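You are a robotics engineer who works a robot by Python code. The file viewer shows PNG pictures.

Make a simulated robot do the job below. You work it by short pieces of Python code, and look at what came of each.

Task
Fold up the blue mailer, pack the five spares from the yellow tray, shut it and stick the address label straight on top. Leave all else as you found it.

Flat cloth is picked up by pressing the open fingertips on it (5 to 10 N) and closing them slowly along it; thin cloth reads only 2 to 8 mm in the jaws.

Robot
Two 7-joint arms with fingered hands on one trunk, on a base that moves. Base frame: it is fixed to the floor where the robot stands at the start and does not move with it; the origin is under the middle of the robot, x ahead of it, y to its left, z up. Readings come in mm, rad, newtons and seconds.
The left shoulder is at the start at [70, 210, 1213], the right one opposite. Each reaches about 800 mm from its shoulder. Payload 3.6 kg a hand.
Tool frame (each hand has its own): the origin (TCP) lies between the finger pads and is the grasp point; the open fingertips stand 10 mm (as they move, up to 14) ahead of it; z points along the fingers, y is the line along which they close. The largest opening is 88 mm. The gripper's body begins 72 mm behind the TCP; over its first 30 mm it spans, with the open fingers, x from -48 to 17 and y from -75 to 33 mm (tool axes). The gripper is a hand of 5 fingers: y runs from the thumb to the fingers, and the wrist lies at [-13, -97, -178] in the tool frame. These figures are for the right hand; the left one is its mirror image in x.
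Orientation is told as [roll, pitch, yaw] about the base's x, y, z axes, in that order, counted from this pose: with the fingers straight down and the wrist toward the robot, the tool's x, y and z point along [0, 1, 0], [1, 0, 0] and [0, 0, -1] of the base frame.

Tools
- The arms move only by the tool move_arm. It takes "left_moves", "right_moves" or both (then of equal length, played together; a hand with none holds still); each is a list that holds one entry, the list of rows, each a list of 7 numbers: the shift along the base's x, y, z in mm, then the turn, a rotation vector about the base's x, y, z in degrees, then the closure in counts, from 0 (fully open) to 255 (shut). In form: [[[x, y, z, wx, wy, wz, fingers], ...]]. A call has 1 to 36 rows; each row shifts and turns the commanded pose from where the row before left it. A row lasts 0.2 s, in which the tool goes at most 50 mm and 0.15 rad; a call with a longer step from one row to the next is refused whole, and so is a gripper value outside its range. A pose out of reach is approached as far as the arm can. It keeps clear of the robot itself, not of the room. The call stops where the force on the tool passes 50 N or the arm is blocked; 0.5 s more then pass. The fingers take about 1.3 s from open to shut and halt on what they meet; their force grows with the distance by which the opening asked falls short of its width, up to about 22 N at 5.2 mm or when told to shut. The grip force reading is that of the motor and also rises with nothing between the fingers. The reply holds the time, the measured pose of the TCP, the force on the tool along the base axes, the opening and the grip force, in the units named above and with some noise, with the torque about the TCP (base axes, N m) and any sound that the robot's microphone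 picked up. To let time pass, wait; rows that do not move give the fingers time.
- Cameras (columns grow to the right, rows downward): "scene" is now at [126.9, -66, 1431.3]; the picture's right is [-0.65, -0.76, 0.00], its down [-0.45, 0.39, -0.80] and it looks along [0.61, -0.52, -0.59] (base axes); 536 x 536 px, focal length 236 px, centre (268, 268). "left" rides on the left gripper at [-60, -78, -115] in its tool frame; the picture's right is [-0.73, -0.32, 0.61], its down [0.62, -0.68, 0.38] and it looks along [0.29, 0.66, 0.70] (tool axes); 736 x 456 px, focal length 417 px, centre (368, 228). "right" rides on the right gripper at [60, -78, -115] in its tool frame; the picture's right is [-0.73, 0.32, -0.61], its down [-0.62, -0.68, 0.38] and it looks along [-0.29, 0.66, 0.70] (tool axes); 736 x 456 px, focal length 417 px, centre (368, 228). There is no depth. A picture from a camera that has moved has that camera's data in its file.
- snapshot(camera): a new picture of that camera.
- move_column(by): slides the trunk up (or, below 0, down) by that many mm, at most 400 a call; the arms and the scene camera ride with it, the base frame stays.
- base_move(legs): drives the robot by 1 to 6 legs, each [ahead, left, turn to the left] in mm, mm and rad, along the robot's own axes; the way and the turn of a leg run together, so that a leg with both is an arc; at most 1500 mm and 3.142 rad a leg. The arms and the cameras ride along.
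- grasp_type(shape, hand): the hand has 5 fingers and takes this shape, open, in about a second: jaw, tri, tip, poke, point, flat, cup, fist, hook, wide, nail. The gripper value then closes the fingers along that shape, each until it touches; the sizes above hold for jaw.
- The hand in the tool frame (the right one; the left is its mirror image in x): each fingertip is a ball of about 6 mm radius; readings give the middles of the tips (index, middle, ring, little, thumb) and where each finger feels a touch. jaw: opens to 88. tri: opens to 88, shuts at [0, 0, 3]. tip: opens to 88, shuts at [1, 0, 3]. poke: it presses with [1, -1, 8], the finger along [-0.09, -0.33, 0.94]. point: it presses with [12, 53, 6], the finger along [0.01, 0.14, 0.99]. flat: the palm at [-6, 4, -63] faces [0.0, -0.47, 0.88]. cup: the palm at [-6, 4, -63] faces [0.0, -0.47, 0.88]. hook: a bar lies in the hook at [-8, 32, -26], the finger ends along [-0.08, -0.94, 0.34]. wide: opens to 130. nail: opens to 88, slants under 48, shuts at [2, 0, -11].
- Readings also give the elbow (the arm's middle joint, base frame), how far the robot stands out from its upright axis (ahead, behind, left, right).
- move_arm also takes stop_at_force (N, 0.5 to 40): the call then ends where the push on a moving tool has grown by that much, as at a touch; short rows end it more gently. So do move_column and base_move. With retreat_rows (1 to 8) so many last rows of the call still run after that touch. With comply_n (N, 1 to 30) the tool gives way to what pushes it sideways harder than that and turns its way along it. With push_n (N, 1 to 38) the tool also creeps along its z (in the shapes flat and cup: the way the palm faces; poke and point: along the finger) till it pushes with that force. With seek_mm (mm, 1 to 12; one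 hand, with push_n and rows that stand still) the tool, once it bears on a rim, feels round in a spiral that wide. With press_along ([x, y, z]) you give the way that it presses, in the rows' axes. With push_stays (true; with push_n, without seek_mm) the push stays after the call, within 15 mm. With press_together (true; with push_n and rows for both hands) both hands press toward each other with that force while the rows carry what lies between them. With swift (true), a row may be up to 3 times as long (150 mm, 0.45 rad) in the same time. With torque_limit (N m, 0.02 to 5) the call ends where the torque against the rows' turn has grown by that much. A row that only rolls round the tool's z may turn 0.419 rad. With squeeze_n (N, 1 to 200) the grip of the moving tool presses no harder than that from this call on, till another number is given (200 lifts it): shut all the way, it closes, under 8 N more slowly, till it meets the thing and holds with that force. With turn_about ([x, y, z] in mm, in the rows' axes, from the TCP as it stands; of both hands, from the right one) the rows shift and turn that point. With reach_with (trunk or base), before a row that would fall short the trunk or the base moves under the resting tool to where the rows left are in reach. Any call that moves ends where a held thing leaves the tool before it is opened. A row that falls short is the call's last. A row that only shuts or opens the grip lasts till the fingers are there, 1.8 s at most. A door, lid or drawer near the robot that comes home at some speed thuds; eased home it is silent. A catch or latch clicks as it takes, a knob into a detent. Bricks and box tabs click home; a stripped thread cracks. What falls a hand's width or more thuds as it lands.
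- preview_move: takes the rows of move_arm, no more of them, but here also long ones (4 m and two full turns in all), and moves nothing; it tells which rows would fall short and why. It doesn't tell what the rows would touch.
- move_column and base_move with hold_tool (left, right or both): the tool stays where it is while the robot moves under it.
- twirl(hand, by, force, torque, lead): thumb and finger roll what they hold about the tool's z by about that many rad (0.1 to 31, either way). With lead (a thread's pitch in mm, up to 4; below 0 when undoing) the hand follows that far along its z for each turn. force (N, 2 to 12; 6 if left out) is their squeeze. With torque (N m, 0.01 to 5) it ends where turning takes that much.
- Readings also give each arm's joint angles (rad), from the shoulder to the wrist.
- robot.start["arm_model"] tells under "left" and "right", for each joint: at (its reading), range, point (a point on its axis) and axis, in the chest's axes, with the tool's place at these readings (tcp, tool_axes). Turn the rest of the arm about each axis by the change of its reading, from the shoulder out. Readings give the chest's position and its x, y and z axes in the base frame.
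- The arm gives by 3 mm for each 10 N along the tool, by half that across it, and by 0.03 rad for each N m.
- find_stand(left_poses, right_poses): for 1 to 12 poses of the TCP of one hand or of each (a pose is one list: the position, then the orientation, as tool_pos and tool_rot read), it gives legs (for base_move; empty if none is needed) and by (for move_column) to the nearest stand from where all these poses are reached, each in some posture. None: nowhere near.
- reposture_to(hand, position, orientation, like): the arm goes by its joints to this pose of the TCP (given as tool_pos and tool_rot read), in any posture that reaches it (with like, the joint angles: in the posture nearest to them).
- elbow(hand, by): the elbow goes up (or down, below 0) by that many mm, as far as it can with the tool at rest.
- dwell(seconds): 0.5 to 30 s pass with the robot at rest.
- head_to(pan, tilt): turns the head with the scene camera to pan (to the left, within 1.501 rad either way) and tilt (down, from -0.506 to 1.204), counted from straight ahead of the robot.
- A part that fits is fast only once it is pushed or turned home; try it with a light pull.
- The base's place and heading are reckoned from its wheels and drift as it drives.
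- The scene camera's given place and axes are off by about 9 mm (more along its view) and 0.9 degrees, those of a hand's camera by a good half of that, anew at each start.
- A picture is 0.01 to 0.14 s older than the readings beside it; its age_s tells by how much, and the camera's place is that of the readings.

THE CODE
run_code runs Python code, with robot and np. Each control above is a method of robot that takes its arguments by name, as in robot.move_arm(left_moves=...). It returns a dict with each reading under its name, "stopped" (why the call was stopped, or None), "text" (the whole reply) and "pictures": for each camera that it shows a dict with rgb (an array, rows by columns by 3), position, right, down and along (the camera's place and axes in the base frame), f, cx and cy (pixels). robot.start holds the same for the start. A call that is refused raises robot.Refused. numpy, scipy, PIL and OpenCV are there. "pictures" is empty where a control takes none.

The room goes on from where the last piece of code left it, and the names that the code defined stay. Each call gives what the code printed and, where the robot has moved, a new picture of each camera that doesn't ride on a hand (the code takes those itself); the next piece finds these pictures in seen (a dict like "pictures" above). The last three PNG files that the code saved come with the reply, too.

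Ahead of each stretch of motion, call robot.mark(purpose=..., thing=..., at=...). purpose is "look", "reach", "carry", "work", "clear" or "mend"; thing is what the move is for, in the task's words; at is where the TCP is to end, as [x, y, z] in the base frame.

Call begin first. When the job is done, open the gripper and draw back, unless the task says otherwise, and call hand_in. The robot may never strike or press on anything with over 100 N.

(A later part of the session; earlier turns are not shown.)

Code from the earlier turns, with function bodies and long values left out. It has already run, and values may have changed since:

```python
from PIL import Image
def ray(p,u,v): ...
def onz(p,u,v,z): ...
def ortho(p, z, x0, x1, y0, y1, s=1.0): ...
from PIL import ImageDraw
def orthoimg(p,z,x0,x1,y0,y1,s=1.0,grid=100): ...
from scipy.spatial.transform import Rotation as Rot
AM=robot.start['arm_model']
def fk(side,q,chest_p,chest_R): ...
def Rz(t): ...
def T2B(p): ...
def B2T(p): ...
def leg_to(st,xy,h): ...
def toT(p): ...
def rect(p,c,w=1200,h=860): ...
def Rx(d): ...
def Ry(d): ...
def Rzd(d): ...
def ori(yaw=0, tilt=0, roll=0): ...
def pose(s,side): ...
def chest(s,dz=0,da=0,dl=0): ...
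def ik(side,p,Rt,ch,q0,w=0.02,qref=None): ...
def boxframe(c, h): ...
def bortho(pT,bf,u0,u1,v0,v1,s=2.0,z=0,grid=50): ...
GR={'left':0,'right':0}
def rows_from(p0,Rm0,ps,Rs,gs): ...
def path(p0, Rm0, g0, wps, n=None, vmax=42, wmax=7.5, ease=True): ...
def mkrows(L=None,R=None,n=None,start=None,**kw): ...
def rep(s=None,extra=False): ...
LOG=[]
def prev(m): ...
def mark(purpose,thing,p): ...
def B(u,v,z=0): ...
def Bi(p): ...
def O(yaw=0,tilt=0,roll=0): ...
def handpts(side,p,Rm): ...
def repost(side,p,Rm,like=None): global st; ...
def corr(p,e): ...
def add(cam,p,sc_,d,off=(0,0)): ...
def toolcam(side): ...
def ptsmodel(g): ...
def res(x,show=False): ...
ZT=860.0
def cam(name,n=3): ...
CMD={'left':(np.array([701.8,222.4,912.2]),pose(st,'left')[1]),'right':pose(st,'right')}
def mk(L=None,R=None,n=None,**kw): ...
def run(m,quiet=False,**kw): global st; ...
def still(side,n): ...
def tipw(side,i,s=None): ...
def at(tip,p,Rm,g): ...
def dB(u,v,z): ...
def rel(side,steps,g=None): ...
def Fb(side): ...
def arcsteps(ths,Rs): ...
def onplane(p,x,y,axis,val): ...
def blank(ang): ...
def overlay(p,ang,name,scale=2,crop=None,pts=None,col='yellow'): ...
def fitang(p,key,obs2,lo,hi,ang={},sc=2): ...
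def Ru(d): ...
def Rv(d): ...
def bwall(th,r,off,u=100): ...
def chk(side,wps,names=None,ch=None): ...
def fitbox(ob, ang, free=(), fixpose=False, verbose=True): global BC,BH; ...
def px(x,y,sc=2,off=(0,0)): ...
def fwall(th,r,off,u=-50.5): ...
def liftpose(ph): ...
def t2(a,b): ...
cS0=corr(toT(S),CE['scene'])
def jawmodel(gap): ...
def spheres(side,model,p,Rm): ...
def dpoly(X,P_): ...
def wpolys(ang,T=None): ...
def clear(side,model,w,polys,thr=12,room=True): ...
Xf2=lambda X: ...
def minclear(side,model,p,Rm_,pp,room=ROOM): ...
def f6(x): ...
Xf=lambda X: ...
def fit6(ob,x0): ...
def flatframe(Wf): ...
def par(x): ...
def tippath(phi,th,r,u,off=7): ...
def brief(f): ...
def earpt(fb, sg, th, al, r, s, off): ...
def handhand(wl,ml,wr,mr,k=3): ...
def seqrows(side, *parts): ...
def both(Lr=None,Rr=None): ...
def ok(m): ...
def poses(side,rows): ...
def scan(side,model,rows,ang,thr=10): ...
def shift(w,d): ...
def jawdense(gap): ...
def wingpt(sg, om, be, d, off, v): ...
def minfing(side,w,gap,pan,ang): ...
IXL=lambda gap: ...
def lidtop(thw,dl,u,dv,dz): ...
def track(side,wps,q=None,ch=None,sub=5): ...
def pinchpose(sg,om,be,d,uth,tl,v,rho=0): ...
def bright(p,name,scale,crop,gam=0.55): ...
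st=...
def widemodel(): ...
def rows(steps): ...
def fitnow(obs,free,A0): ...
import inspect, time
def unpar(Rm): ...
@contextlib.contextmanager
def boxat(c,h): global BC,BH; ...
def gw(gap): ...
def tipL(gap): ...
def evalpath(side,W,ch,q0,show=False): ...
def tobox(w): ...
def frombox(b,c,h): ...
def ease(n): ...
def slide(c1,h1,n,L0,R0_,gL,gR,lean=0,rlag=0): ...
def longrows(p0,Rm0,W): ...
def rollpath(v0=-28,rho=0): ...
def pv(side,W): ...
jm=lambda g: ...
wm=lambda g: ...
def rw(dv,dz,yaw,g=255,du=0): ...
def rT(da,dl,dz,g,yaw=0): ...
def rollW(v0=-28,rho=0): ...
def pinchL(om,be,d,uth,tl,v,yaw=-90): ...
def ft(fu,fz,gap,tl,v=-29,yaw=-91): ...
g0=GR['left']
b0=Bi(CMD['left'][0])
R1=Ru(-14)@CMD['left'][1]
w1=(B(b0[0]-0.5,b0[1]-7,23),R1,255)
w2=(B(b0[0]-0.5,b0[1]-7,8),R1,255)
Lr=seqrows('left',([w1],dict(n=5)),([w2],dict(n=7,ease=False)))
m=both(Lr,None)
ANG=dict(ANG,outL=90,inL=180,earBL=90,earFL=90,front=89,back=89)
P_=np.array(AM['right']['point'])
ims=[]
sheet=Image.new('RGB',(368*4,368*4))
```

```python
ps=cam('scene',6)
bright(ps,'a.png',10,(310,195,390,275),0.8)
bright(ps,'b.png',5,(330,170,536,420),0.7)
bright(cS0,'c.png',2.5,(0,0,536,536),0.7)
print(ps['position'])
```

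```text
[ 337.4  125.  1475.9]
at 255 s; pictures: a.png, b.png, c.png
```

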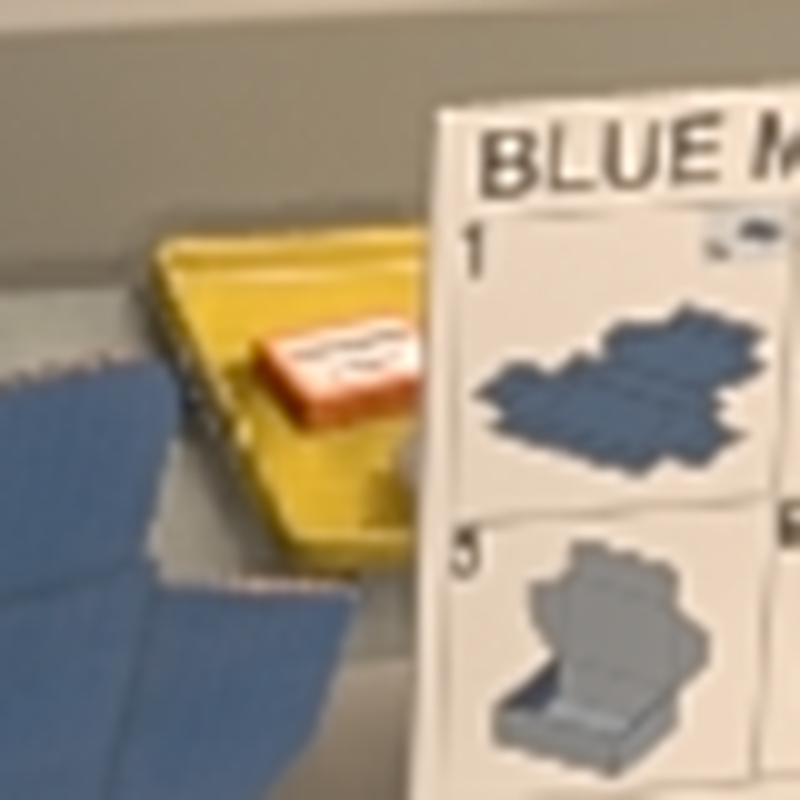

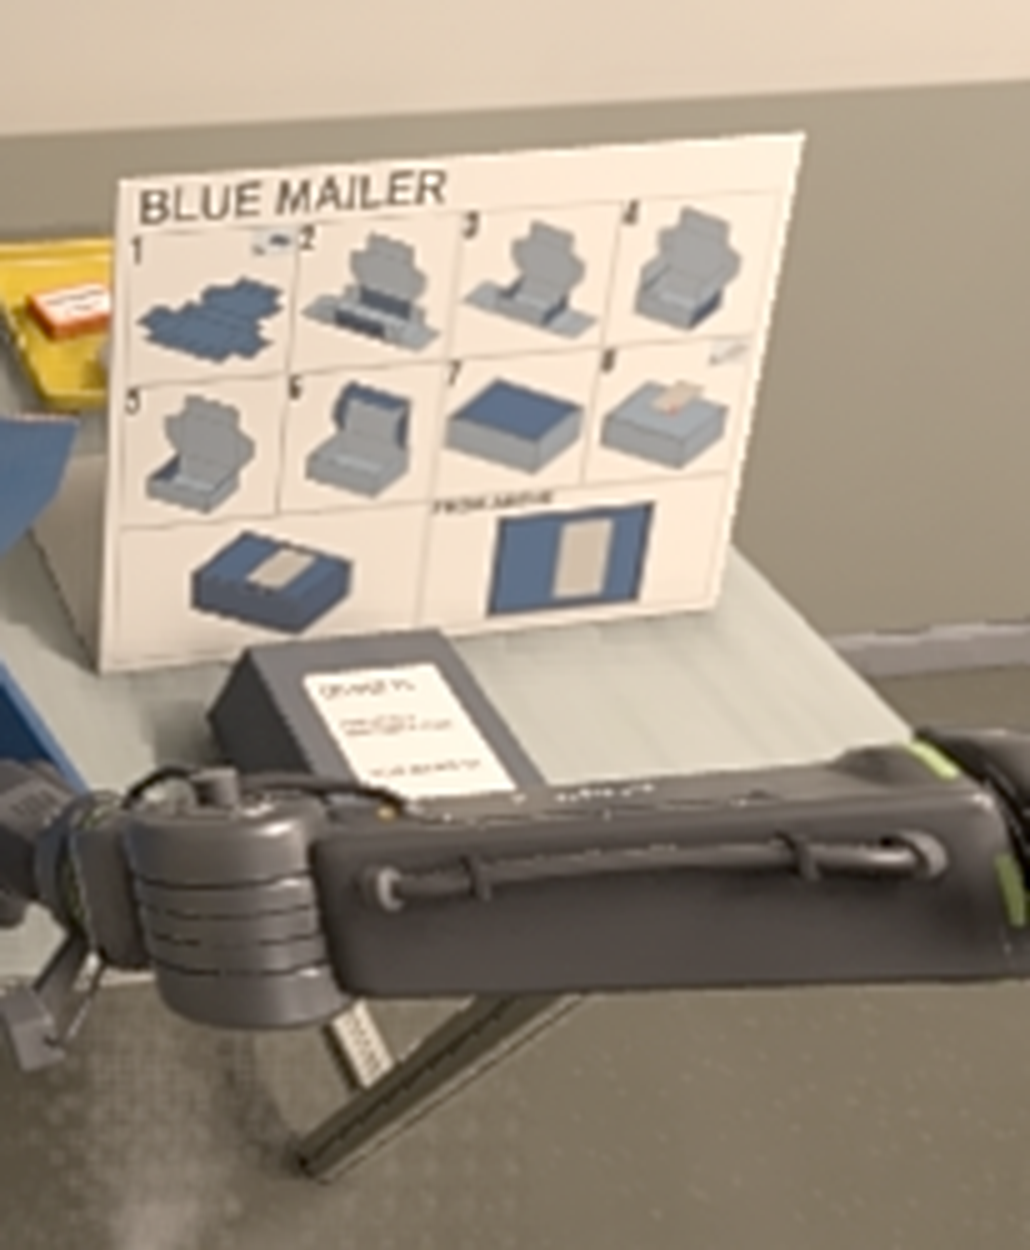

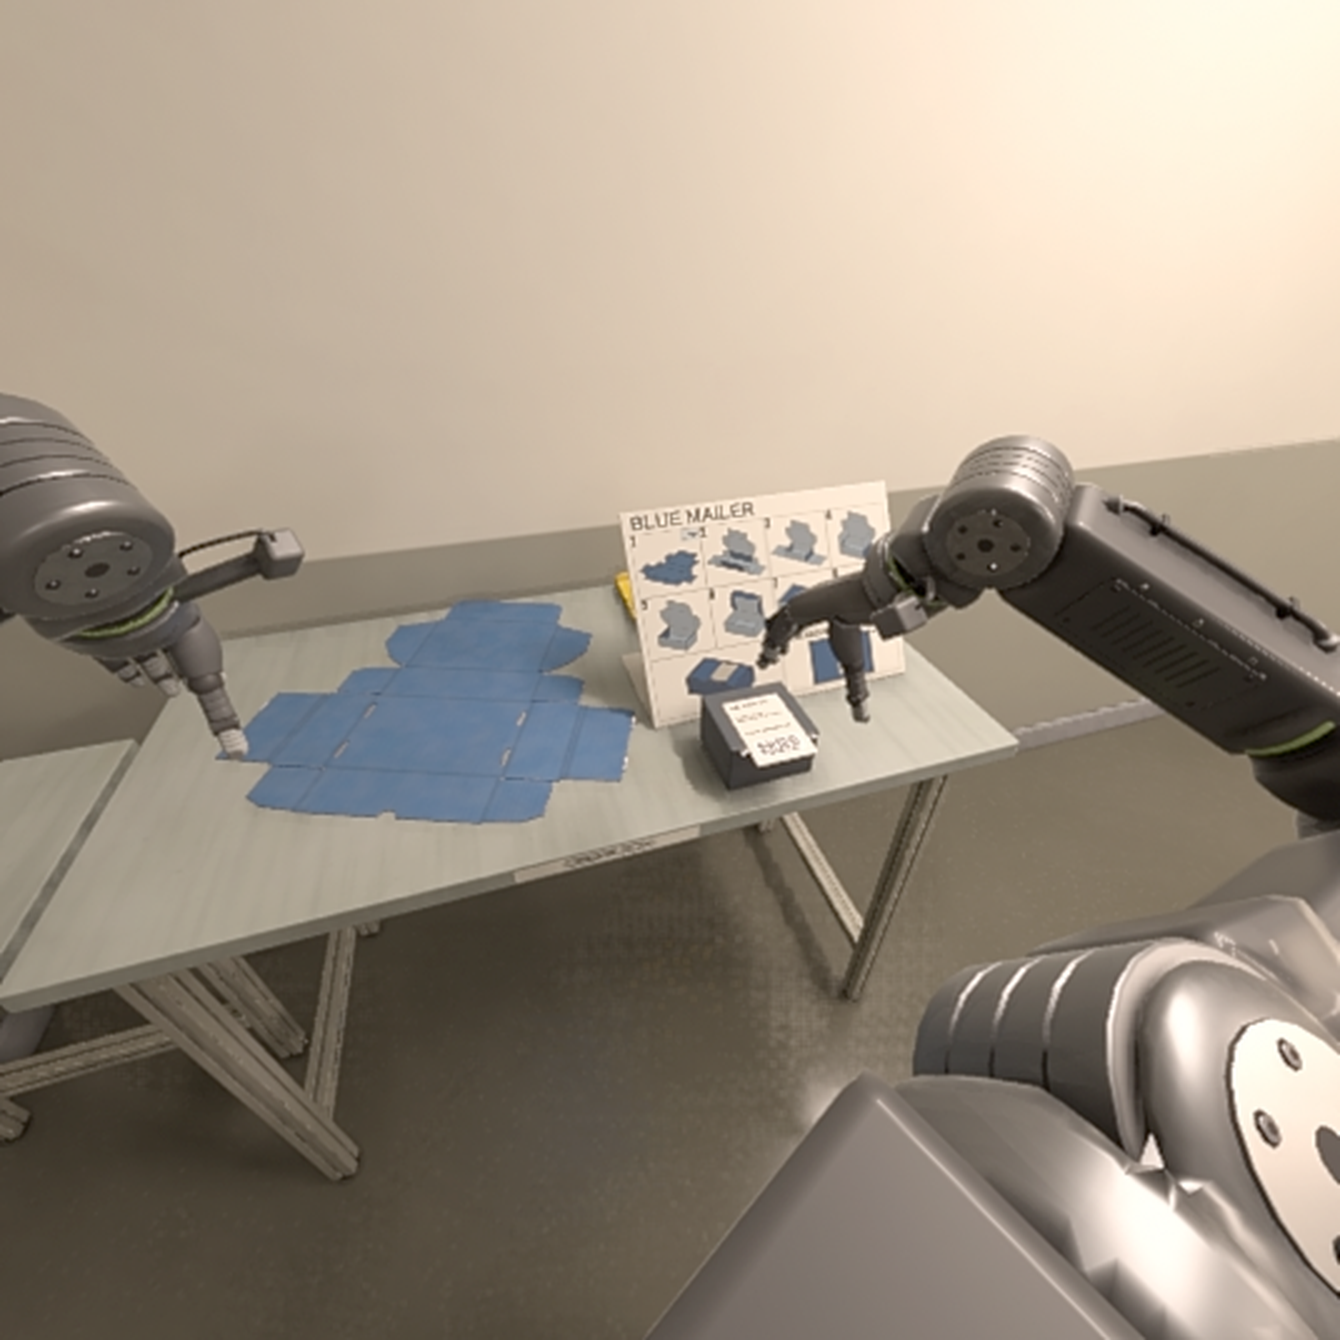

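```python
ob_=(330,170)
print('floor line',[np.round(onz(ps,*px(x,y,5,ob_),0)) for x,y in [(870,680),(1025,664)]])
print('floor line S0',[np.round(onz(cS0,*px(x,y,2.5),0)) for x,y in [(1022,750),(1180,716)]])
print('right leg foot',np.round(onz(ps,*px(320,1178,5,ob_),0)),np.round(onz(cS0,*px(850,997,2.5),0)),'left leg foot',np.round(onz(cS0,*px(345,1176,2.5),0)))
for z in (880,890,900): print(z,'tray',[np.round(onz(ps,*px(x,y,10,(310,195)),z)) for x,y in [(160,243),(425,234),(293,541),(412,533)]])
print('tray bottom',np.round(onz(ps,*px(300,578,10,(310,195)),860)))
print('orange',[np.round(onz(ps,*px(x,y,10,(310,195)),885)) for x,y in [(258,338),(410,316),(308,400)]],np.round(onz(ps,*px(310,428,10,(310,195)),863)))
print('table back',[np.round(onz(ps,*px(x,y,10,(310,195)),860)) for x,y in [(0,292),(140,286)]])
print('card',np.round(onz(ps,*px(100,672,5,ob_),860)),np.round(onz(ps,*px(716,607,5,ob_),860)),np.round(onz(ps,*px(120,180,5,ob_),1119)),np.round(onz(ps,*px(804,133,5,ob_),1119)))
print('table right',[np.round(onz(ps,*px(x,y,5,ob_),860)) for x,y in [(735,546),(910,730)]])
```

```text
floor line [array([ 1174., -1765.,     0.]), array([ 1175., -2025.,     0.])]
floor line S0 [array([ 1163., -1618.,     0.]), array([ 1129., -2309.,     0.])]
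right leg foot [ 625. -617.    0.] [ 627. -613.    0.] left leg foot [633. 468.   0.]
880 tray [array([1181., -226.,  880.]), array([1176., -344.,  880.]), array([ 983., -221.,  880.]), array([ 982., -268.,  880.])]
890 tray [array([1167., -220.,  890.]), array([1162., -337.,  890.]), array([ 972., -215.,  890.]), array([ 972., -261.,  890.])]
900 tray [array([1153., -214.,  900.]), array([1147., -329.,  900.]), array([ 961., -210.,  900.]), array([ 961., -255.,  900.])]
tray bottom [ 983. -229.  860.]
orange [array([1103., -244.,  885.]), array([1111., -313.,  885.]), array([1060., -252.,  885.])] [1069. -261.  863.]
table back [array([1180., -157.,  860.]), array([1178., -220.,  860.])]
card [ 744. -183.  860.] [ 751. -608.  860.] [ 898. -182. 1119.] [ 907. -609. 1119.]
table right [array([ 800., -660.,  860.]), array([ 650., -658.,  860.])]
at 255 s; pictures: none, as the robot has not moved
```

```python
def chest_at(a,l,hd,z): return np.array([a,l,z],float), Rzd(hd)
print(chest(st))
CT=np.array([[898,-182,1119.],[907,-609,1119]])
CARD=[np.array([[744,-183,860.],[751,-608,860],[907,-609,1119],[898,-182,1119]]),np.array([[928,-180,860.],[937,-608,860],[907,-609,1119],[898,-182,1119]])]
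def _rect(P_):
    o=P_[0]; e1=P_[1]-P_[0]; L1=np.linalg.norm(e1); e1=e1/L1; e2=P_[3]-P_[0]; e2=e2-e1*(e2@e1); L2=np.linalg.norm(e2); e2=e2/L2; return o,e1,L1,e2,L2
CR=[_rect(c) for c in CARD]
def dcard(X):
    out=np.full(len(X),1e9)
    for o,e1,L1,e2,L2 in CR:
        d=X-o; s=np.clip(d@e1,0,L1); t=np.clip(d@e2,0,L2); out=np.minimum(out,np.linalg.norm(d-s[:,None]*e1-t[:,None]*e2,axis=1))
    return out
def armsph(side,pts,p,Rm,gap=60):
    X=[];r=[]
    for t in np.linspace(0,1,5): X.append(pts[1]*(1-t)+pts[3]*t); r.append(62)
    for t in np.linspace(0,1,7): X.append(pts[4]*(1-t)+pts[5]*t); r.append(46)
    X.append(pts[6]); r.append(42)
    for n,c,rr in spheres(side,jawmodel(gap),p,Rm):
        if n!='wrist': X.append(c); r.append(rr)
    return np.array(X),np.array(r)
def ik6(side,p,Rt,ch,q0,fix=2):
    rg=np.array(AM[side]['range']); q=np.array(q0,float); idx=[i for i in range(7) if i!=fix]
    for it in range(30):
        t,Rm,pts,ax=fk(side,q,*ch); e=np.r_[(p-t)/200,Rot.from_matrix(Rt@Rm.T).as_rotvec()]
        if np.linalg.norm(e)<2e-3: break
        J=np.vstack([np.cross(ax,t-pts).T/200,ax.T])[:,idx]; dq=J.T@np.linalg.solve(J@J.T+1e-3*np.eye(6),e); n=np.abs(dq).max()
        if n>0.5: dq*=0.5/n
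        q[idx]=np.clip(q[idx]+dq,rg[idx,0],rg[idx,1])
    return q,np.linalg.norm(e),np.minimum(q-rg[:,0],rg[:,1]-q).min(),pts
def sweep(side,p,Rm,ch,js=np.arange(-2.45,-0.4,0.29)):
    q,e,mg,pts=ik(side,p,Rm,ch,np.array([1.3,0.7,-1.7,1.2,1.0,-0.9,0.5])); out=[]
    if e>3: return out
    for j in sorted(js,key=lambda j:abs(j-q[2])):
        q0=min([o[0] for o in out]+[q],key=lambda x:abs(x[2]-j)).copy(); q0[2]=j
        q2,e2,m2,pts=ik6(side,p,Rm,ch,q0)
        if e2<5e-3 and m2>0.03:
            X,r=armsph(side,pts,p,Rm); out.append((q2,float((dcard(X)-r).min()),float((1186-X[:,0]-r).min()),pts[3]))
    return sorted(out,key=lambda o:o[0][2])
t0=time.time()
for side,stand,yaws in [('right',(430,-230,60,1380),(0,45,90,135)),('right',(430,-230,60,1300),(0,45,90,135)),('right',(430,-200,35,1330),(0,45,90,135)),('left',(430,-130,-50,1300),(0,-45,-90,-135))]:
    chs=chest_at(*stand); print(side,stand)
    for a_,l_ in [(1010,-270),(1085,-285),(1010,-440),(1120,-440)]:
        s=''
        for y in yaws:
            o=sweep(side,np.array([a_,l_,880.]),ori(y,0),chs)
            s+=' y%d:'%y+(','.join('%d'%min(x[1],x[2]) for x in o) or '-')
        print('  ',a_,l_,s)
print(time.time()-t0)
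```

```text
(array([ 205.4,  136.6, 1273.1]), array([[ 1.,  0., -0.],
       [-0.,  1., -0.],
       [ 0.,  0.,  1.]]))
right (430, -230, 60, 1380)
   1010 -270  y0:-40,-40,-40,-40,-40,-40,-40,-40 y45:-16,-16,-16,-16,-16,-16,-16,-16 y90:14,14,14,14,14,14,14,14 y135:44,44,44,44
   1085 -285  y0:34,32,31,30,29,27,23,17 y45:- y90:42 y135:-
   1010 -440  y0:- y45:-13 y90:11,11,11,11,11,11,11,11 y135:40
   1120 -440  y0:14 y45:-33,-43 y90:- y135:-
right (430, -230, 60, 1300)
   1010 -270  y0:-40,-40,-40,-40,-40,-40,-40 y45:-23,-16,-16,-16,-16,-16 y90:14,14 y135:44,44,44,44,44,44,44,44
   1085 -285  y0:15,20,23,26,28,30,32 y45:26,36 y90:- y135:-22,-22,-22
   1010 -440  y0:-43,-43 y45:-38,-13,-13,-13,-13,-13 y90:11,11,11,11,11,11 y135:-
   1120 -440  y0:13,14 y45:1,1,1,1,1,1,1 y90:- y135:-
right (430, -200, 35, 1330)
   1010 -270  y0:-40,-40,-43,-45,-45,-44,-40,-40 y45:-16,-19,-25,-30,-35,-40,-45,-39 y90:14,14,7,-4,-17,-34,-45 y135:44,41,25,9,-7
   1085 -285  y0:19,12,2,-6,-17,-33,-43,-41 y45:36,26,17,8,-3,-17,-34,-42 y90:39,25,10,-4,-21,-33 y135:-
   1010 -440  y0:-43,-43,-43,-43,-43,-43,-43,-43 y45:-31,-32,-32,-33,-33,-33,-34,-35 y90:1,-4,-10,-17,-28 y135:-
   1120 -440  y0:14,14,9,3,-3,-10,-19,-30 y45:1,-5,-17,-32 y90:- y135:-
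left (430, -130, -50, 1300)
   1010 -270  y0:-39,-39,-39,-39,-39 y-45:-17,-17,-17,-17,-17,-17,-17,-17 y-90:18,18,18,18,18,18,18,18 y-135:43,43,43,43,43,43
   1085 -285  y0:34,34,33,29,24,17,7,-8 y-45:36,36,36,36,36,36,36,36 y-90:42,42,42,42,42,42,42 y-135:-
   1010 -440  y0:-43,-43,-43,-43,-43 y-45:-13,-13,-13,-13,-13,-25,-44,-43 y-90:14,14,14,14,4,-13,-37 y-135:-
   1120 -440  y0:8,6,0,-9,-18,-26,-36,-44 y-45:1,1,1,1,-4,-15,-20,-21 y-90:- y-135:-
12.74804401397705
at 255 s; pictures: none, as the robot has not moved
```

```python
s222=[s for s in LOG if abs(s['time_s']-222.3)<0.05][0]
pp,RR=pose(s222,'right')
camR=dict(position=pp+RR@np.array([60,-78,-115.]),right=RR@np.array([-0.73,0.32,-0.61]),down=RR@np.array([-0.62,-0.68,0.38]),along=RR@np.array([-0.29,0.66,0.70]),f=417,cx=368,cy=228)
for z in (150,200,250,300,350):
    print(z,[np.round(onz(camR,x/2,y/2,z)[:2]-[205.4,136.6]).tolist() for x,y in [(130,433),(365,322),(42,340),(350,240),(455,325)]])
for x,y in [(345,0),(337,300),(128,0),(190,385)]:
    o,d=ray(camR,x/2,y/2); print((x,y),[ (dl,np.round((o+d*(136.6+dl-o[1])/d[1])-[205.4,136.6,0]).tolist()) for dl in ((70,90) if x>300 else (-50,-70))])
def best(side,p,chs,yaws,leans=((0,0),(-15,0),(15,0),(0,15),(0,-15),(0,25))):
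    s=''
    for y in yaws:
        res=[]
        for tl,rh in leans:
            Rm=Ry(rh)@ori(y,tl)
            o=sweep(side,p,Rm,chs,js=np.arange(-2.4,-0.8,0.5))
            if o: res.append((max(min(x[1],x[2]+25) for x in o),np.median([min(x[1],x[2]+25) for x in o]),tl,rh))
        s+=' y%d:'%y+('%d/%d(%d,%d)'%max(res) if res else '-')
    return s
t0=time.time()
for stand in [(420,-250,55,1390),(420,-250,55,1330),(420,-300,70,1360)]:
    chs=chest_at(*stand); print(stand)
    for a_,l_ in [(1010,-270),(1085,-285),(1010,-440),(1120,-440),(1120,-350)]:
        print('  ',a_,l_,best('right',np.array([a_,l_,880.]),chs,(0,45,90,135)))
print(time.time()-t0)
```

```text
150 [[-125.0, -104.0], [-132.0, 174.0], [-267.0, -107.0], [-253.0, 242.0], [-75.0, 263.0]]
200 [[-91.0, -116.0], [-98.0, 146.0], [-225.0, -118.0], [-212.0, 210.0], [-44.0, 230.0]]
250 [[-58.0, -127.0], [-65.0, 118.0], [-184.0, -130.0], [-171.0, 178.0], [-14.0, 198.0]]
300 [[-25.0, -139.0], [-31.0, 91.0], [-142.0, -141.0], [-130.0, 147.0], [17.0, 165.0]]
350 [[9.0, -150.0], [3.0, 63.0], [-100.0, -152.0], [-89.0, 115.0], [47.0, 132.0]]
(345, 0) [(70, [-47.0, 70.0, 635.0]), (90, [-73.0, 90.0, 615.0])]
(337, 300) [(70, [-47.0, 70.0, 328.0]), (90, [-73.0, 90.0, 292.0])]
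(128, 0) [(-50, [-90.0, -50.0, 624.0]), (-70, [-48.0, -70.0, 654.0])]
(190, 385) [(-50, [-103.0, -50.0, 216.0]), (-70, [-59.0, -70.0, 278.0])]
(420, -250, 55, 1390)
   1010 -270  y0:42/36(0,25) y45:39/39(0,25) y90:35/35(0,15) y135:44/43(0,0)
   1085 -285  y0:62/59(0,15) y45:53/45(0,0) y90:67/67(-15,0) y135:51/51(0,-15)
   1010 -440  y0:33/31(0,25) y45:10/10(0,15) y90:11/11(0,0) y135:33/33(-15,0)
   1120 -440  y0:39/38(0,0) y45:26/26(0,0) y90:- y135:-
   1120 -350  y0:39/39(0,0) y45:26/26(0,0) y90:53/53(0,-15) y135:-
(420, -250, 55, 1330)
   1010 -270  y0:36/32(0,25) y45:39/39(0,25) y90:42/42(0,15) y135:44/44(0,0)
   1085 -285  y0:62/54(0,15) y45:52/52(-15,0) y90:67/67(-15,0) y135:51/51(0,-15)
   1010 -440  y0:34/28(0,25) y45:10/10(0,15) y90:13/13(-15,0) y135:40/40(0,0)
   1120 -440  y0:39/38(0,0) y45:26/26(0,0) y90:32/32(-15,0) y135:-
   1120 -350  y0:39/39(0,0) y45:31/28(0,-15) y90:32/32(0,0) y135:16/16(0,-15)
(420, -300, 70, 1360)
   1010 -270  y0:44/44(0,25) y45:39/39(0,25) y90:14/14(0,0) y135:37/37(-15,0)
   1085 -285  y0:62/62(0,15) y45:52/52(-15,0) y90:67/67(0,0) y135:37/37(-15,0)
   1010 -440  y0:40/40(0,25) y45:36/36(0,25) y90:44/44(0,15) y135:33/33(-15,0)
   1120 -440  y0:27/27(0,15) y45:17/17(-15,0) y90:12/12(-15,0) y135:-
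   1120 -350  y0:39/39(0,0) y45:17/17(-15,0) y90:53/53(0,-15) y135:16/16(0,-15)
46.89409780502319
at 255 s; pictures: none, as the robot has not moved
```

```python
t0=time.time()
for stand in [(560,-60,0,1390),(540,-120,20,1390),(520,-200,35,1390)]:
    chs=chest_at(*stand); print(stand,'shoulder',np.round(chs[0]+chs[1]@np.array([67,-208,0])))
    for a_,l_ in [(1010,-270),(1085,-285),(1010,-440),(1120,-440),(1120,-350)]:
        print('  ',a_,l_,best('right',np.array([a_,l_,880.]),chs,(0,45,90,135),leans=((0,0),(-15,0),(0,15),(0,-15),(0,25))))
print(time.time()-t0)
```

```text
(560, -60, 0, 1390) shoulder [ 627. -268. 1390.]
   1010 -270  y0:32/-7(0,25) y45:39/0(0,25) y90:21/-8(0,15) y135:44/36(0,0)
   1085 -285  y0:56/8(0,15) y45:52/18(-15,0) y90:67/33(-15,0) y135:51/35(0,-15)
   1010 -440  y0:16/-11(0,25) y45:4/-14(0,25) y90:13/0(-15,0) y135:33/24(-15,0)
   1120 -440  y0:27/17(0,15) y45:-1/-27(0,-15) y90:- y135:-
   1120 -350  y0:33/-8(0,0) y45:19/-8(0,0) y90:24/4(0,-15) y135:-
(540, -120, 20, 1390) shoulder [ 674. -293. 1390.]
   1010 -270  y0:44/20(0,25) y45:39/29(0,25) y90:59/27(0,25) y135:44/40(0,0)
   1085 -285  y0:62/40(0,15) y45:53/23(0,0) y90:67/58(-15,0) y135:51/51(0,-15)
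   1010 -440  y0:26/12(0,25) y45:30/16(0,25) y90:38/19(0,15) y135:40/37(0,0)
   1120 -440  y0:39/17(0,0) y45:26/1(0,-15) y90:32/32(-15,0) y135:-
   1120 -350  y0:39/22(0,0) y45:35/6(0,-15) y90:34/19(0,-15) y135:16/16(0,-15)
(520, -200, 35, 1390) shoulder [ 694. -332. 1390.]
   1010 -270  y0:44/39(0,25) y45:39/39(0,25) y90:68/59(0,25) y135:44/44(0,0)
   1085 -285  y0:62/59(0,15) y45:53/46(0,0) y90:67/67(-15,0) y135:51/51(0,-15)
   1010 -440  y0:36/30(0,25) y45:36/36(0,25) y90:53/41(0,25) y135:40/40(0,0)
   1120 -440  y0:39/38(0,0) y45:26/26(0,0) y90:53/53(0,-15) y135:16/16(0,-15)
   1120 -350  y0:39/39(0,0) y45:39/32(0,-15) y90:53/53(0,-15) y135:16/16(0,-15)
38.1010057926178
at 255 s; pictures: none, as the robot has not moved
```

```python
pl=cam('left',3); pr=cam('right',3)
ob=[(pl,(-120,-77,0),px(1032,494)),(pl,('outL',3),px(925,170)),(pl,('back',2),px(138,176)),(pr,(120,-77,0),px(852,862)),(pr,('front',3),px(714,368)),(pr,('front',7),px(598,243))]
ANG=fitbox(ob,ANG,free=('front','back'))
for s_ in ('left','right'): CMD[s_]=pose(st,s_)
pre_L=rows([(0,0,3,255),(0,0,3,255),(0,0,2.5,255)]); pre_R=rows([(0,0,1,255),(0,0,1,255),(0,0,1,255)])
L0=(CMD['left'][0]+[0,0,0.5],CMD['left'][1]); R0_=CMD['right']
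for c1,h1 in [((860,140),25),((850,140),20)]:
    Lr,Rr,PL,PR=slide(c1,h1,10,L0,R0_,255,255,0)
    m=both(pre_L+Lr,pre_R+Rr); print(c1,h1); ok(m)
overlay(pr,ANG,'c.png',2)
```

```text
BC [653.6  17.9 860. ] BH 13.9 {'front': 89.8, 'back': 88.0, 'earBR': 90, 'earFR': 90, 'outR': 90, 'inR': 180, 'lid': 0.2, 'earBL': 90, 'earFL': 90, 'outL': 90, 'inL': 180} res [ 1.  -0.5 -6.  -0.6 -1.2 -1.9 -4.4 -0.4 -0.2 -1.7 -0.1  0.9]
(860, 140) 25
13 rows: every row is in reach
(850, 140) 20
13 rows: every row is in reach
at 255 s; pictures: scene, c.png
```

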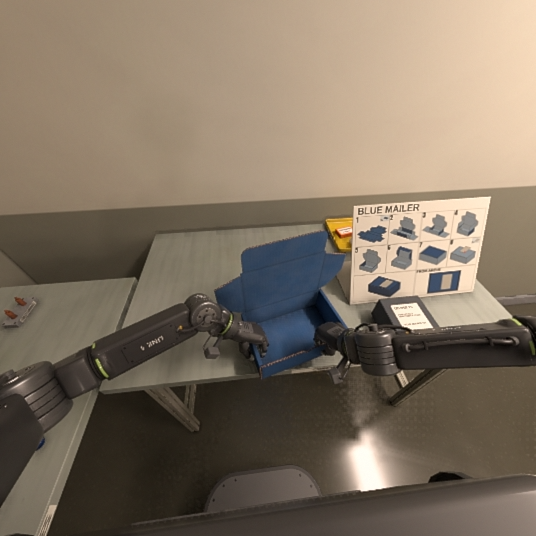

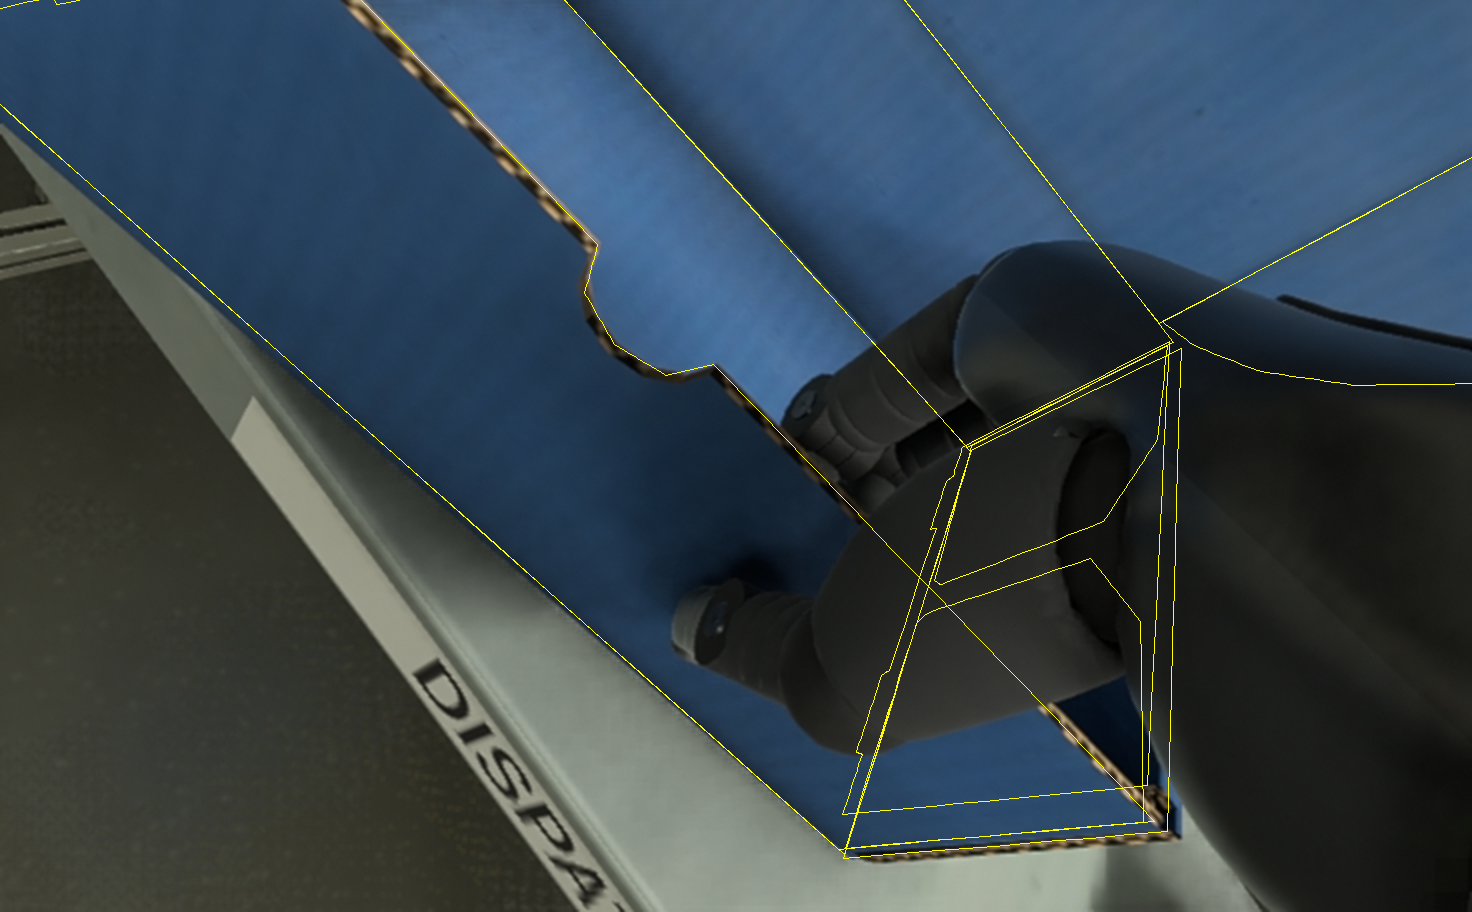

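```python
c1,h1=(692,160),6
Lr,Rr,PL,PR=slide(c1,h1,7,L0,R0_,255,255,0)
m=both(pre_L+Lr,pre_R+Rr); ok(m)
def boxsph(ang,step=14):
    X=[]
    for k,P_ in wpolys(ang).items():
        if k in ('lid','tuck','dustR','dustL','front','back','outR','outL'):
            for i in range(len(P_)):
                a_,b_=P_[i],P_[(i+1)%len(P_)]; n=max(1,int(np.linalg.norm(b_-a_)/step)); X+=[a_+(b_-a_)*t/n for t in range(n)]
            if k in('lid','tuck','dustR','dustL'):
                c=P_.mean(0); X+=[c+(x-c)*f for x in P_ for f in (0.3,0.6,0.8)]+[c]
    return np.array(X)
def trackclear(side,W,chs,q0,BX,n=30,w=0.003,show=2):
    ps_,Rs_,_=path(W[0][0],W[0][1],0,[(a,b,0) for a,b,*_ in W[1:]],n=n,ease=False); q=q0
    for k in range(2): q,e,mg,pts=ik(side,W[0][0],W[0][1],chs,q,w=w)
    for i,(a_,b_) in enumerate(zip([W[0][0]]+list(ps_),[W[0][1]]+list(Rs_))):
        q,e,mg,pts=ik(side,a_,b_,chs,q,w=w); X,r=armsph(side,pts,a_,b_)
        db=(np.linalg.norm(X[:,None]-BX[None],axis=2).min(1)-r); dc=dcard(X)-r
        if i%show==0: print(np.round(a_),np.round(q,1),'e%.0f m%.2f'%(e,mg.min()),'elb',np.round(pts[3]),'card %d(%d) box %d(%d) wall %d'%(dc.min(),dc.argmin(),db.min(),db.argmin(),(1186-X[:,0]-r).min()))
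SO=(505,-190,35,1385); chs=chest_at(*SO)
with boxat(c1,h1):
    BX=boxsph(ANG)
    W=[(np.array([1085,-285,880.]),ori(90)),(np.array([1070,-260,1060.]),ori(85)),(np.array([960,-80,1180.]),ori(75)),(B(60,60,335),ori(60)),(B(10,-25,290),ori(55)),(B(0,-10,120),ori(55)),(B(0,0,25),ori(55))]
    trackclear('right',W,chs,np.array([1.9,0.5,-2.1,1.0,1.0,-0.9,0.]),BX)
```

```text
10 rows: every row is in reach
[1085. -285.  880.] [ 0.5  1.1 -1.2  1.1  2.3 -0.7 -1.6] e0 m0.52 elb [ 906. -485. 1253.] card 54(5) box 374(15) wall 42
[1082. -280.  962.] [ 0.6  1.3 -1.2  1.5  2.2 -0.6 -1.3] e0 m0.70 elb [ 899. -523. 1306.] card 93(36) box 361(15) wall 48
[1075. -268. 1031.] [ 0.6  1.5 -1.1  1.7  2.  -0.7 -1.1] e0 m0.75 elb [ 891. -542. 1344.] card 92(36) box 348(15) wall 59
[1063. -248. 1082.] [ 0.7  1.5 -1.1  1.9  1.9 -0.7 -0.8] e0 m0.66 elb [ 885. -551. 1364.] card 103(36) box 334(14) wall 73
[1036. -199. 1128.] [ 0.8  1.5 -1.   2.   1.6 -0.8 -0.4] e0 m0.47 elb [ 890. -546. 1363.] card 120(36) box 294(13) wall 99
[ 998. -135. 1163.] [ 0.9  1.3 -1.   2.2  1.4 -0.9  0.1] e0 m0.32 elb [ 915. -515. 1339.] card 96(25) box 246(13) wall 135
[ 957.  -76. 1181.] [ 1.   1.1 -1.   2.3  1.2 -1.1  0.4] e0 m0.24 elb [ 945. -463. 1319.] card 98(25) box 202(13) wall 174
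[ 911.  -23. 1187.] [ 1.2  0.9 -1.2  2.3  1.  -1.2  0.7] e0 m0.17 elb [ 971. -397. 1321.] card 133(25) box 142(13) wall 152
[ 859.   29. 1192.] [ 1.4  0.7 -1.5  2.3  0.9 -1.3  1.1] e0 m0.10 elb [ 986. -313. 1357.] card 183(3) box 85(13) wall 137
[ 802.   77. 1194.] [ 1.7  0.4 -1.7  2.2  0.9 -1.3  1.5] e0 m0.11 elb [ 970. -223. 1419.] card 229(3) box 44(13) wall 154
[ 743.  114. 1193.] [ 1.9  0.1 -1.8  2.1  1.  -1.3  1.8] e0 m0.16 elb [ 919. -147. 1472.] card 263(2) box 34(16) wall 205
[ 674.  144. 1162.] [ 1.9 -0.2 -1.9  1.9  1.1 -1.3  2. ] e0 m0.16 elb [ 849.  -81. 1476.] card 277(1) box 53(22) wall 274
[ 670.  153. 1110.] [ 1.8 -0.3 -2.   1.9  1.  -1.3  2. ] e0 m0.09 elb [ 841.  -64. 1435.] card 260(2) box 45(24) wall 282
[ 677.  157. 1032.] [ 1.5 -0.3 -2.1  1.7  0.7 -1.3  2. ] e0 m0.11 elb [ 849.  -67. 1350.] card 199(3) box 34(24) wall 275
[684. 159. 956.] [ 1.2 -0.2 -2.1  1.5  0.5 -1.3  1.8] e0 m0.15 elb [ 844.  -94. 1260.] card 111(4) box 26(24) wall 279
[692. 160. 885.] [ 0.9 -0.2 -2.   1.3  0.2 -1.2  1.7] e0 m0.23 elb [ 817. -130. 1187.] card 55(4) box 14(24) wall 307
at 255 s; pictures: scene
```

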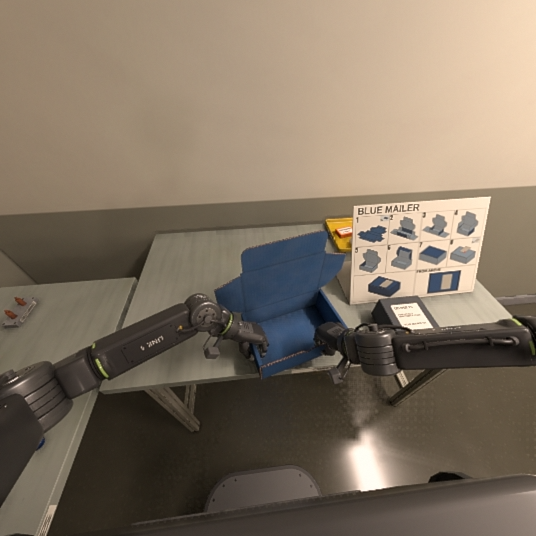

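```python
def sweep2(side,p,Rm,ch,BX=None,js=np.arange(-2.5,0.6,0.3),q00=None):
    q,e,mg,pts=ik(side,p,Rm,ch,np.array([1.3,0.3,-1.7,1.4,1.0,-0.9,0.8]) if q00 is None else q00); out=[]
    if e>3: return out
    for j in sorted(js,key=lambda j:abs(j-q[2])):
        q0=min([o[0] for o in out]+[q],key=lambda x:abs(x[2]-j)).copy(); q0[2]=j
        q2,e2,m2,pts=ik6(side,p,Rm,ch,q0)
        if e2<5e-3 and m2>=0:
            X,r=armsph(side,pts,p,Rm,40); db=999 if BX is None else (np.linalg.norm(X[:13,None]-BX[None],axis=2).min(1)-r[:13]).min()
            out.append((q2,float((dcard(X)-r).min()),float(db),pts[3],m2))
    return sorted(out,key=lambda o:o[0][2])
for SO in [(505,-190,35,1403),(505,-130,40,1403),(490,-150,50,1403)]:
    chs=chest_at(*SO); print(SO,np.round(chs[0]+chs[1]@np.array([67,-208,0])))
    for c,h in [((692,160),6),((760,150),20)]:
        with boxat(c,h):
            BX=boxsph(ANG)
            for y in (60,96):
                o=sweep2('right',B(0,0,25),ori(y),chs,BX)
                print('  ',c,y,' '.join('[%.1f %s c%d b%d]'%(x[0][2],np.round(x[3]).astype(int).tolist(),x[1],x[2]) for x in o[::2]))
```

```text
(505, -190, 35, 1403) [ 679. -322. 1403.]
   (692, 160) 60 [-2.2 [817, -107, 1230] c93 b38] [-1.6 [778, -182, 1147] c55 b45] [-1.0 [671, -218, 1114] c130 b54]
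   (692, 160) 96 [-2.5 [833, -81, 1287] c143 b3] [-1.9 [843, -161, 1198] c36 b2] [-1.3 [773, -214, 1131] c51 b15] [-0.7 [657, -217, 1115] c136 b25]
   (760, 150) 60 [-2.5 [840, -85, 1288] c140 b48] [-1.9 [850, -166, 1199] c32 b48] [-1.3 [780, -219, 1131] c46 b48] [-0.7 [662, -222, 1113] c128 b48]
   (760, 150) 96 [-2.5 [867, -103, 1294] c130 b42] [-1.9 [875, -178, 1213] c35 b44] [-1.3 [815, -224, 1145] c22 b48] [-0.7 [711, -224, 1113] c81 b48]
(505, -130, 40, 1403) [ 690. -246. 1403.]
   (692, 160) 60 [-2.5 [838, -7, 1278] c179 b3] [-1.9 [849, -120, 1172] c32 b16] [-1.3 [761, -199, 1107] c50 b53] [-0.7 [610, -216, 1108] c178 b54]
   (692, 160) 96 [-2.5 [876, -29, 1288] c166 b-18] [-1.9 [884, -136, 1191] c23 b-7] [-1.3 [806, -207, 1121] c18 b5] [-0.7 [667, -222, 1097] c122 b25]
   (760, 150) 60 [-2.5 [883, -34, 1289] c162 b47] [-1.9 [890, -143, 1193] c21 b48] [-1.3 [812, -212, 1123] c13 b48] [-0.7 [674, -227, 1096] c114 b48]
   (760, 150) 96 [-2.5 [913, -60, 1298] c149 b26] [-1.9 [916, -159, 1212] c34 b36] [-1.3 [849, -219, 1141] c-8 b48] [-0.7 [729, -230, 1098] c64 b48]
(490, -150, 50, 1403) [ 692. -232. 1403.]
   (692, 160) 60 [-2.5 [836, 14, 1285] c193 b1] [-1.9 [863, -95, 1186] c52 b15] [-1.3 [796, -181, 1118] c25 b35] [-0.7 [657, -221, 1098] c134 b54]
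   (692, 160) 96 [-2.5 [877, -11, 1294] c179 b-23] [-1.9 [897, -115, 1205] c45 b-8] [-1.3 [838, -190, 1135] c-2 b-3] [-0.7 [714, -226, 1096] c85 b25]
   (760, 150) 60 [-2.5 [884, -17, 1294] c176 b41] [-1.9 [902, -121, 1207] c43 b48] [-1.3 [844, -196, 1137] c-5 b48] [-0.7 [721, -231, 1097] c79 b48]
   (760, 150) 96 [-2.5 [916, -45, 1303] c158 b21] [-1.9 [927, -141, 1225] c54 b33] [-1.3 [877, -205, 1158] c-17 b45] [-0.7 [772, -234, 1106] c40 b48] [-0.1 [623, -186, 1107] c141 b48]
at 255 s; pictures: none, as the robot has not moved
```

```python
m=both(pre_L+Lr,pre_R+Rr)
if ok(m):
    mark('carry','blue mailer',PR[-1][0])
    run(m)
    BC=np.array([c1[0],c1[1],ZT],float); BH=float(h1)
    print(Fb('left'),Fb('right'))
    pl=cam('left',3); pr=cam('right',3); ps=cam('scene',4)
    overlay(pl,ANG,'b.png',2); overlay(pr,ANG,'c.png',2); overlay(ps,ANG,'a.png',5,(110,170,400,450))
```

```text
10 rows: every row is in reach
  cmd-meas left [ 3.2 -1.4  6.5]
  cmd-meas right [0.8 0.6 2.6]
t 258.0 stopped: None
  left [654.3 273.2 878.8] yaw -88.8 tilt 1.2 roll -13.6 F [1.4 0.9 0.6] gap 8.2 gf 8.4 q [0.8, 0.72, -1.12, 1.46, -1.42, 1.2, 2.14]
  right [621.1 104.9 900.7] yaw 12.9 tilt 0.5 roll 0.0 F [-0.7 -3.5  4. ] gap 2.4 gf 21.8 q [1.16, 0.55, -1.84, 2.1, 0.34, -1.32, 1.6]
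  > left_touch: [[-6.3, 3.9, 3.8], [8.5, 2.8, 3.4], [23.0, 2.5, 0.1], -, [0.1, -5.3, 2.5]]
  > right_touch: [[6.2, 3.1, 2.6], [-8.7, 0.6, 2.9], [-22.0, 0.6, -1.6], -, [-0.1, -0.5, -0.1]]
  > left joints allow a turn about the tool's z of: [0.698, -0.524]
  > right joints allow a turn about the tool's z of: [0.175, -1.222]
  > stops so far: 1, the hardest at 52 N
[-0.8  1.4  0.6] [ 3.4 -1.   4. ]
at 258 s; pictures: scene, b.png, c.png, a.png
```

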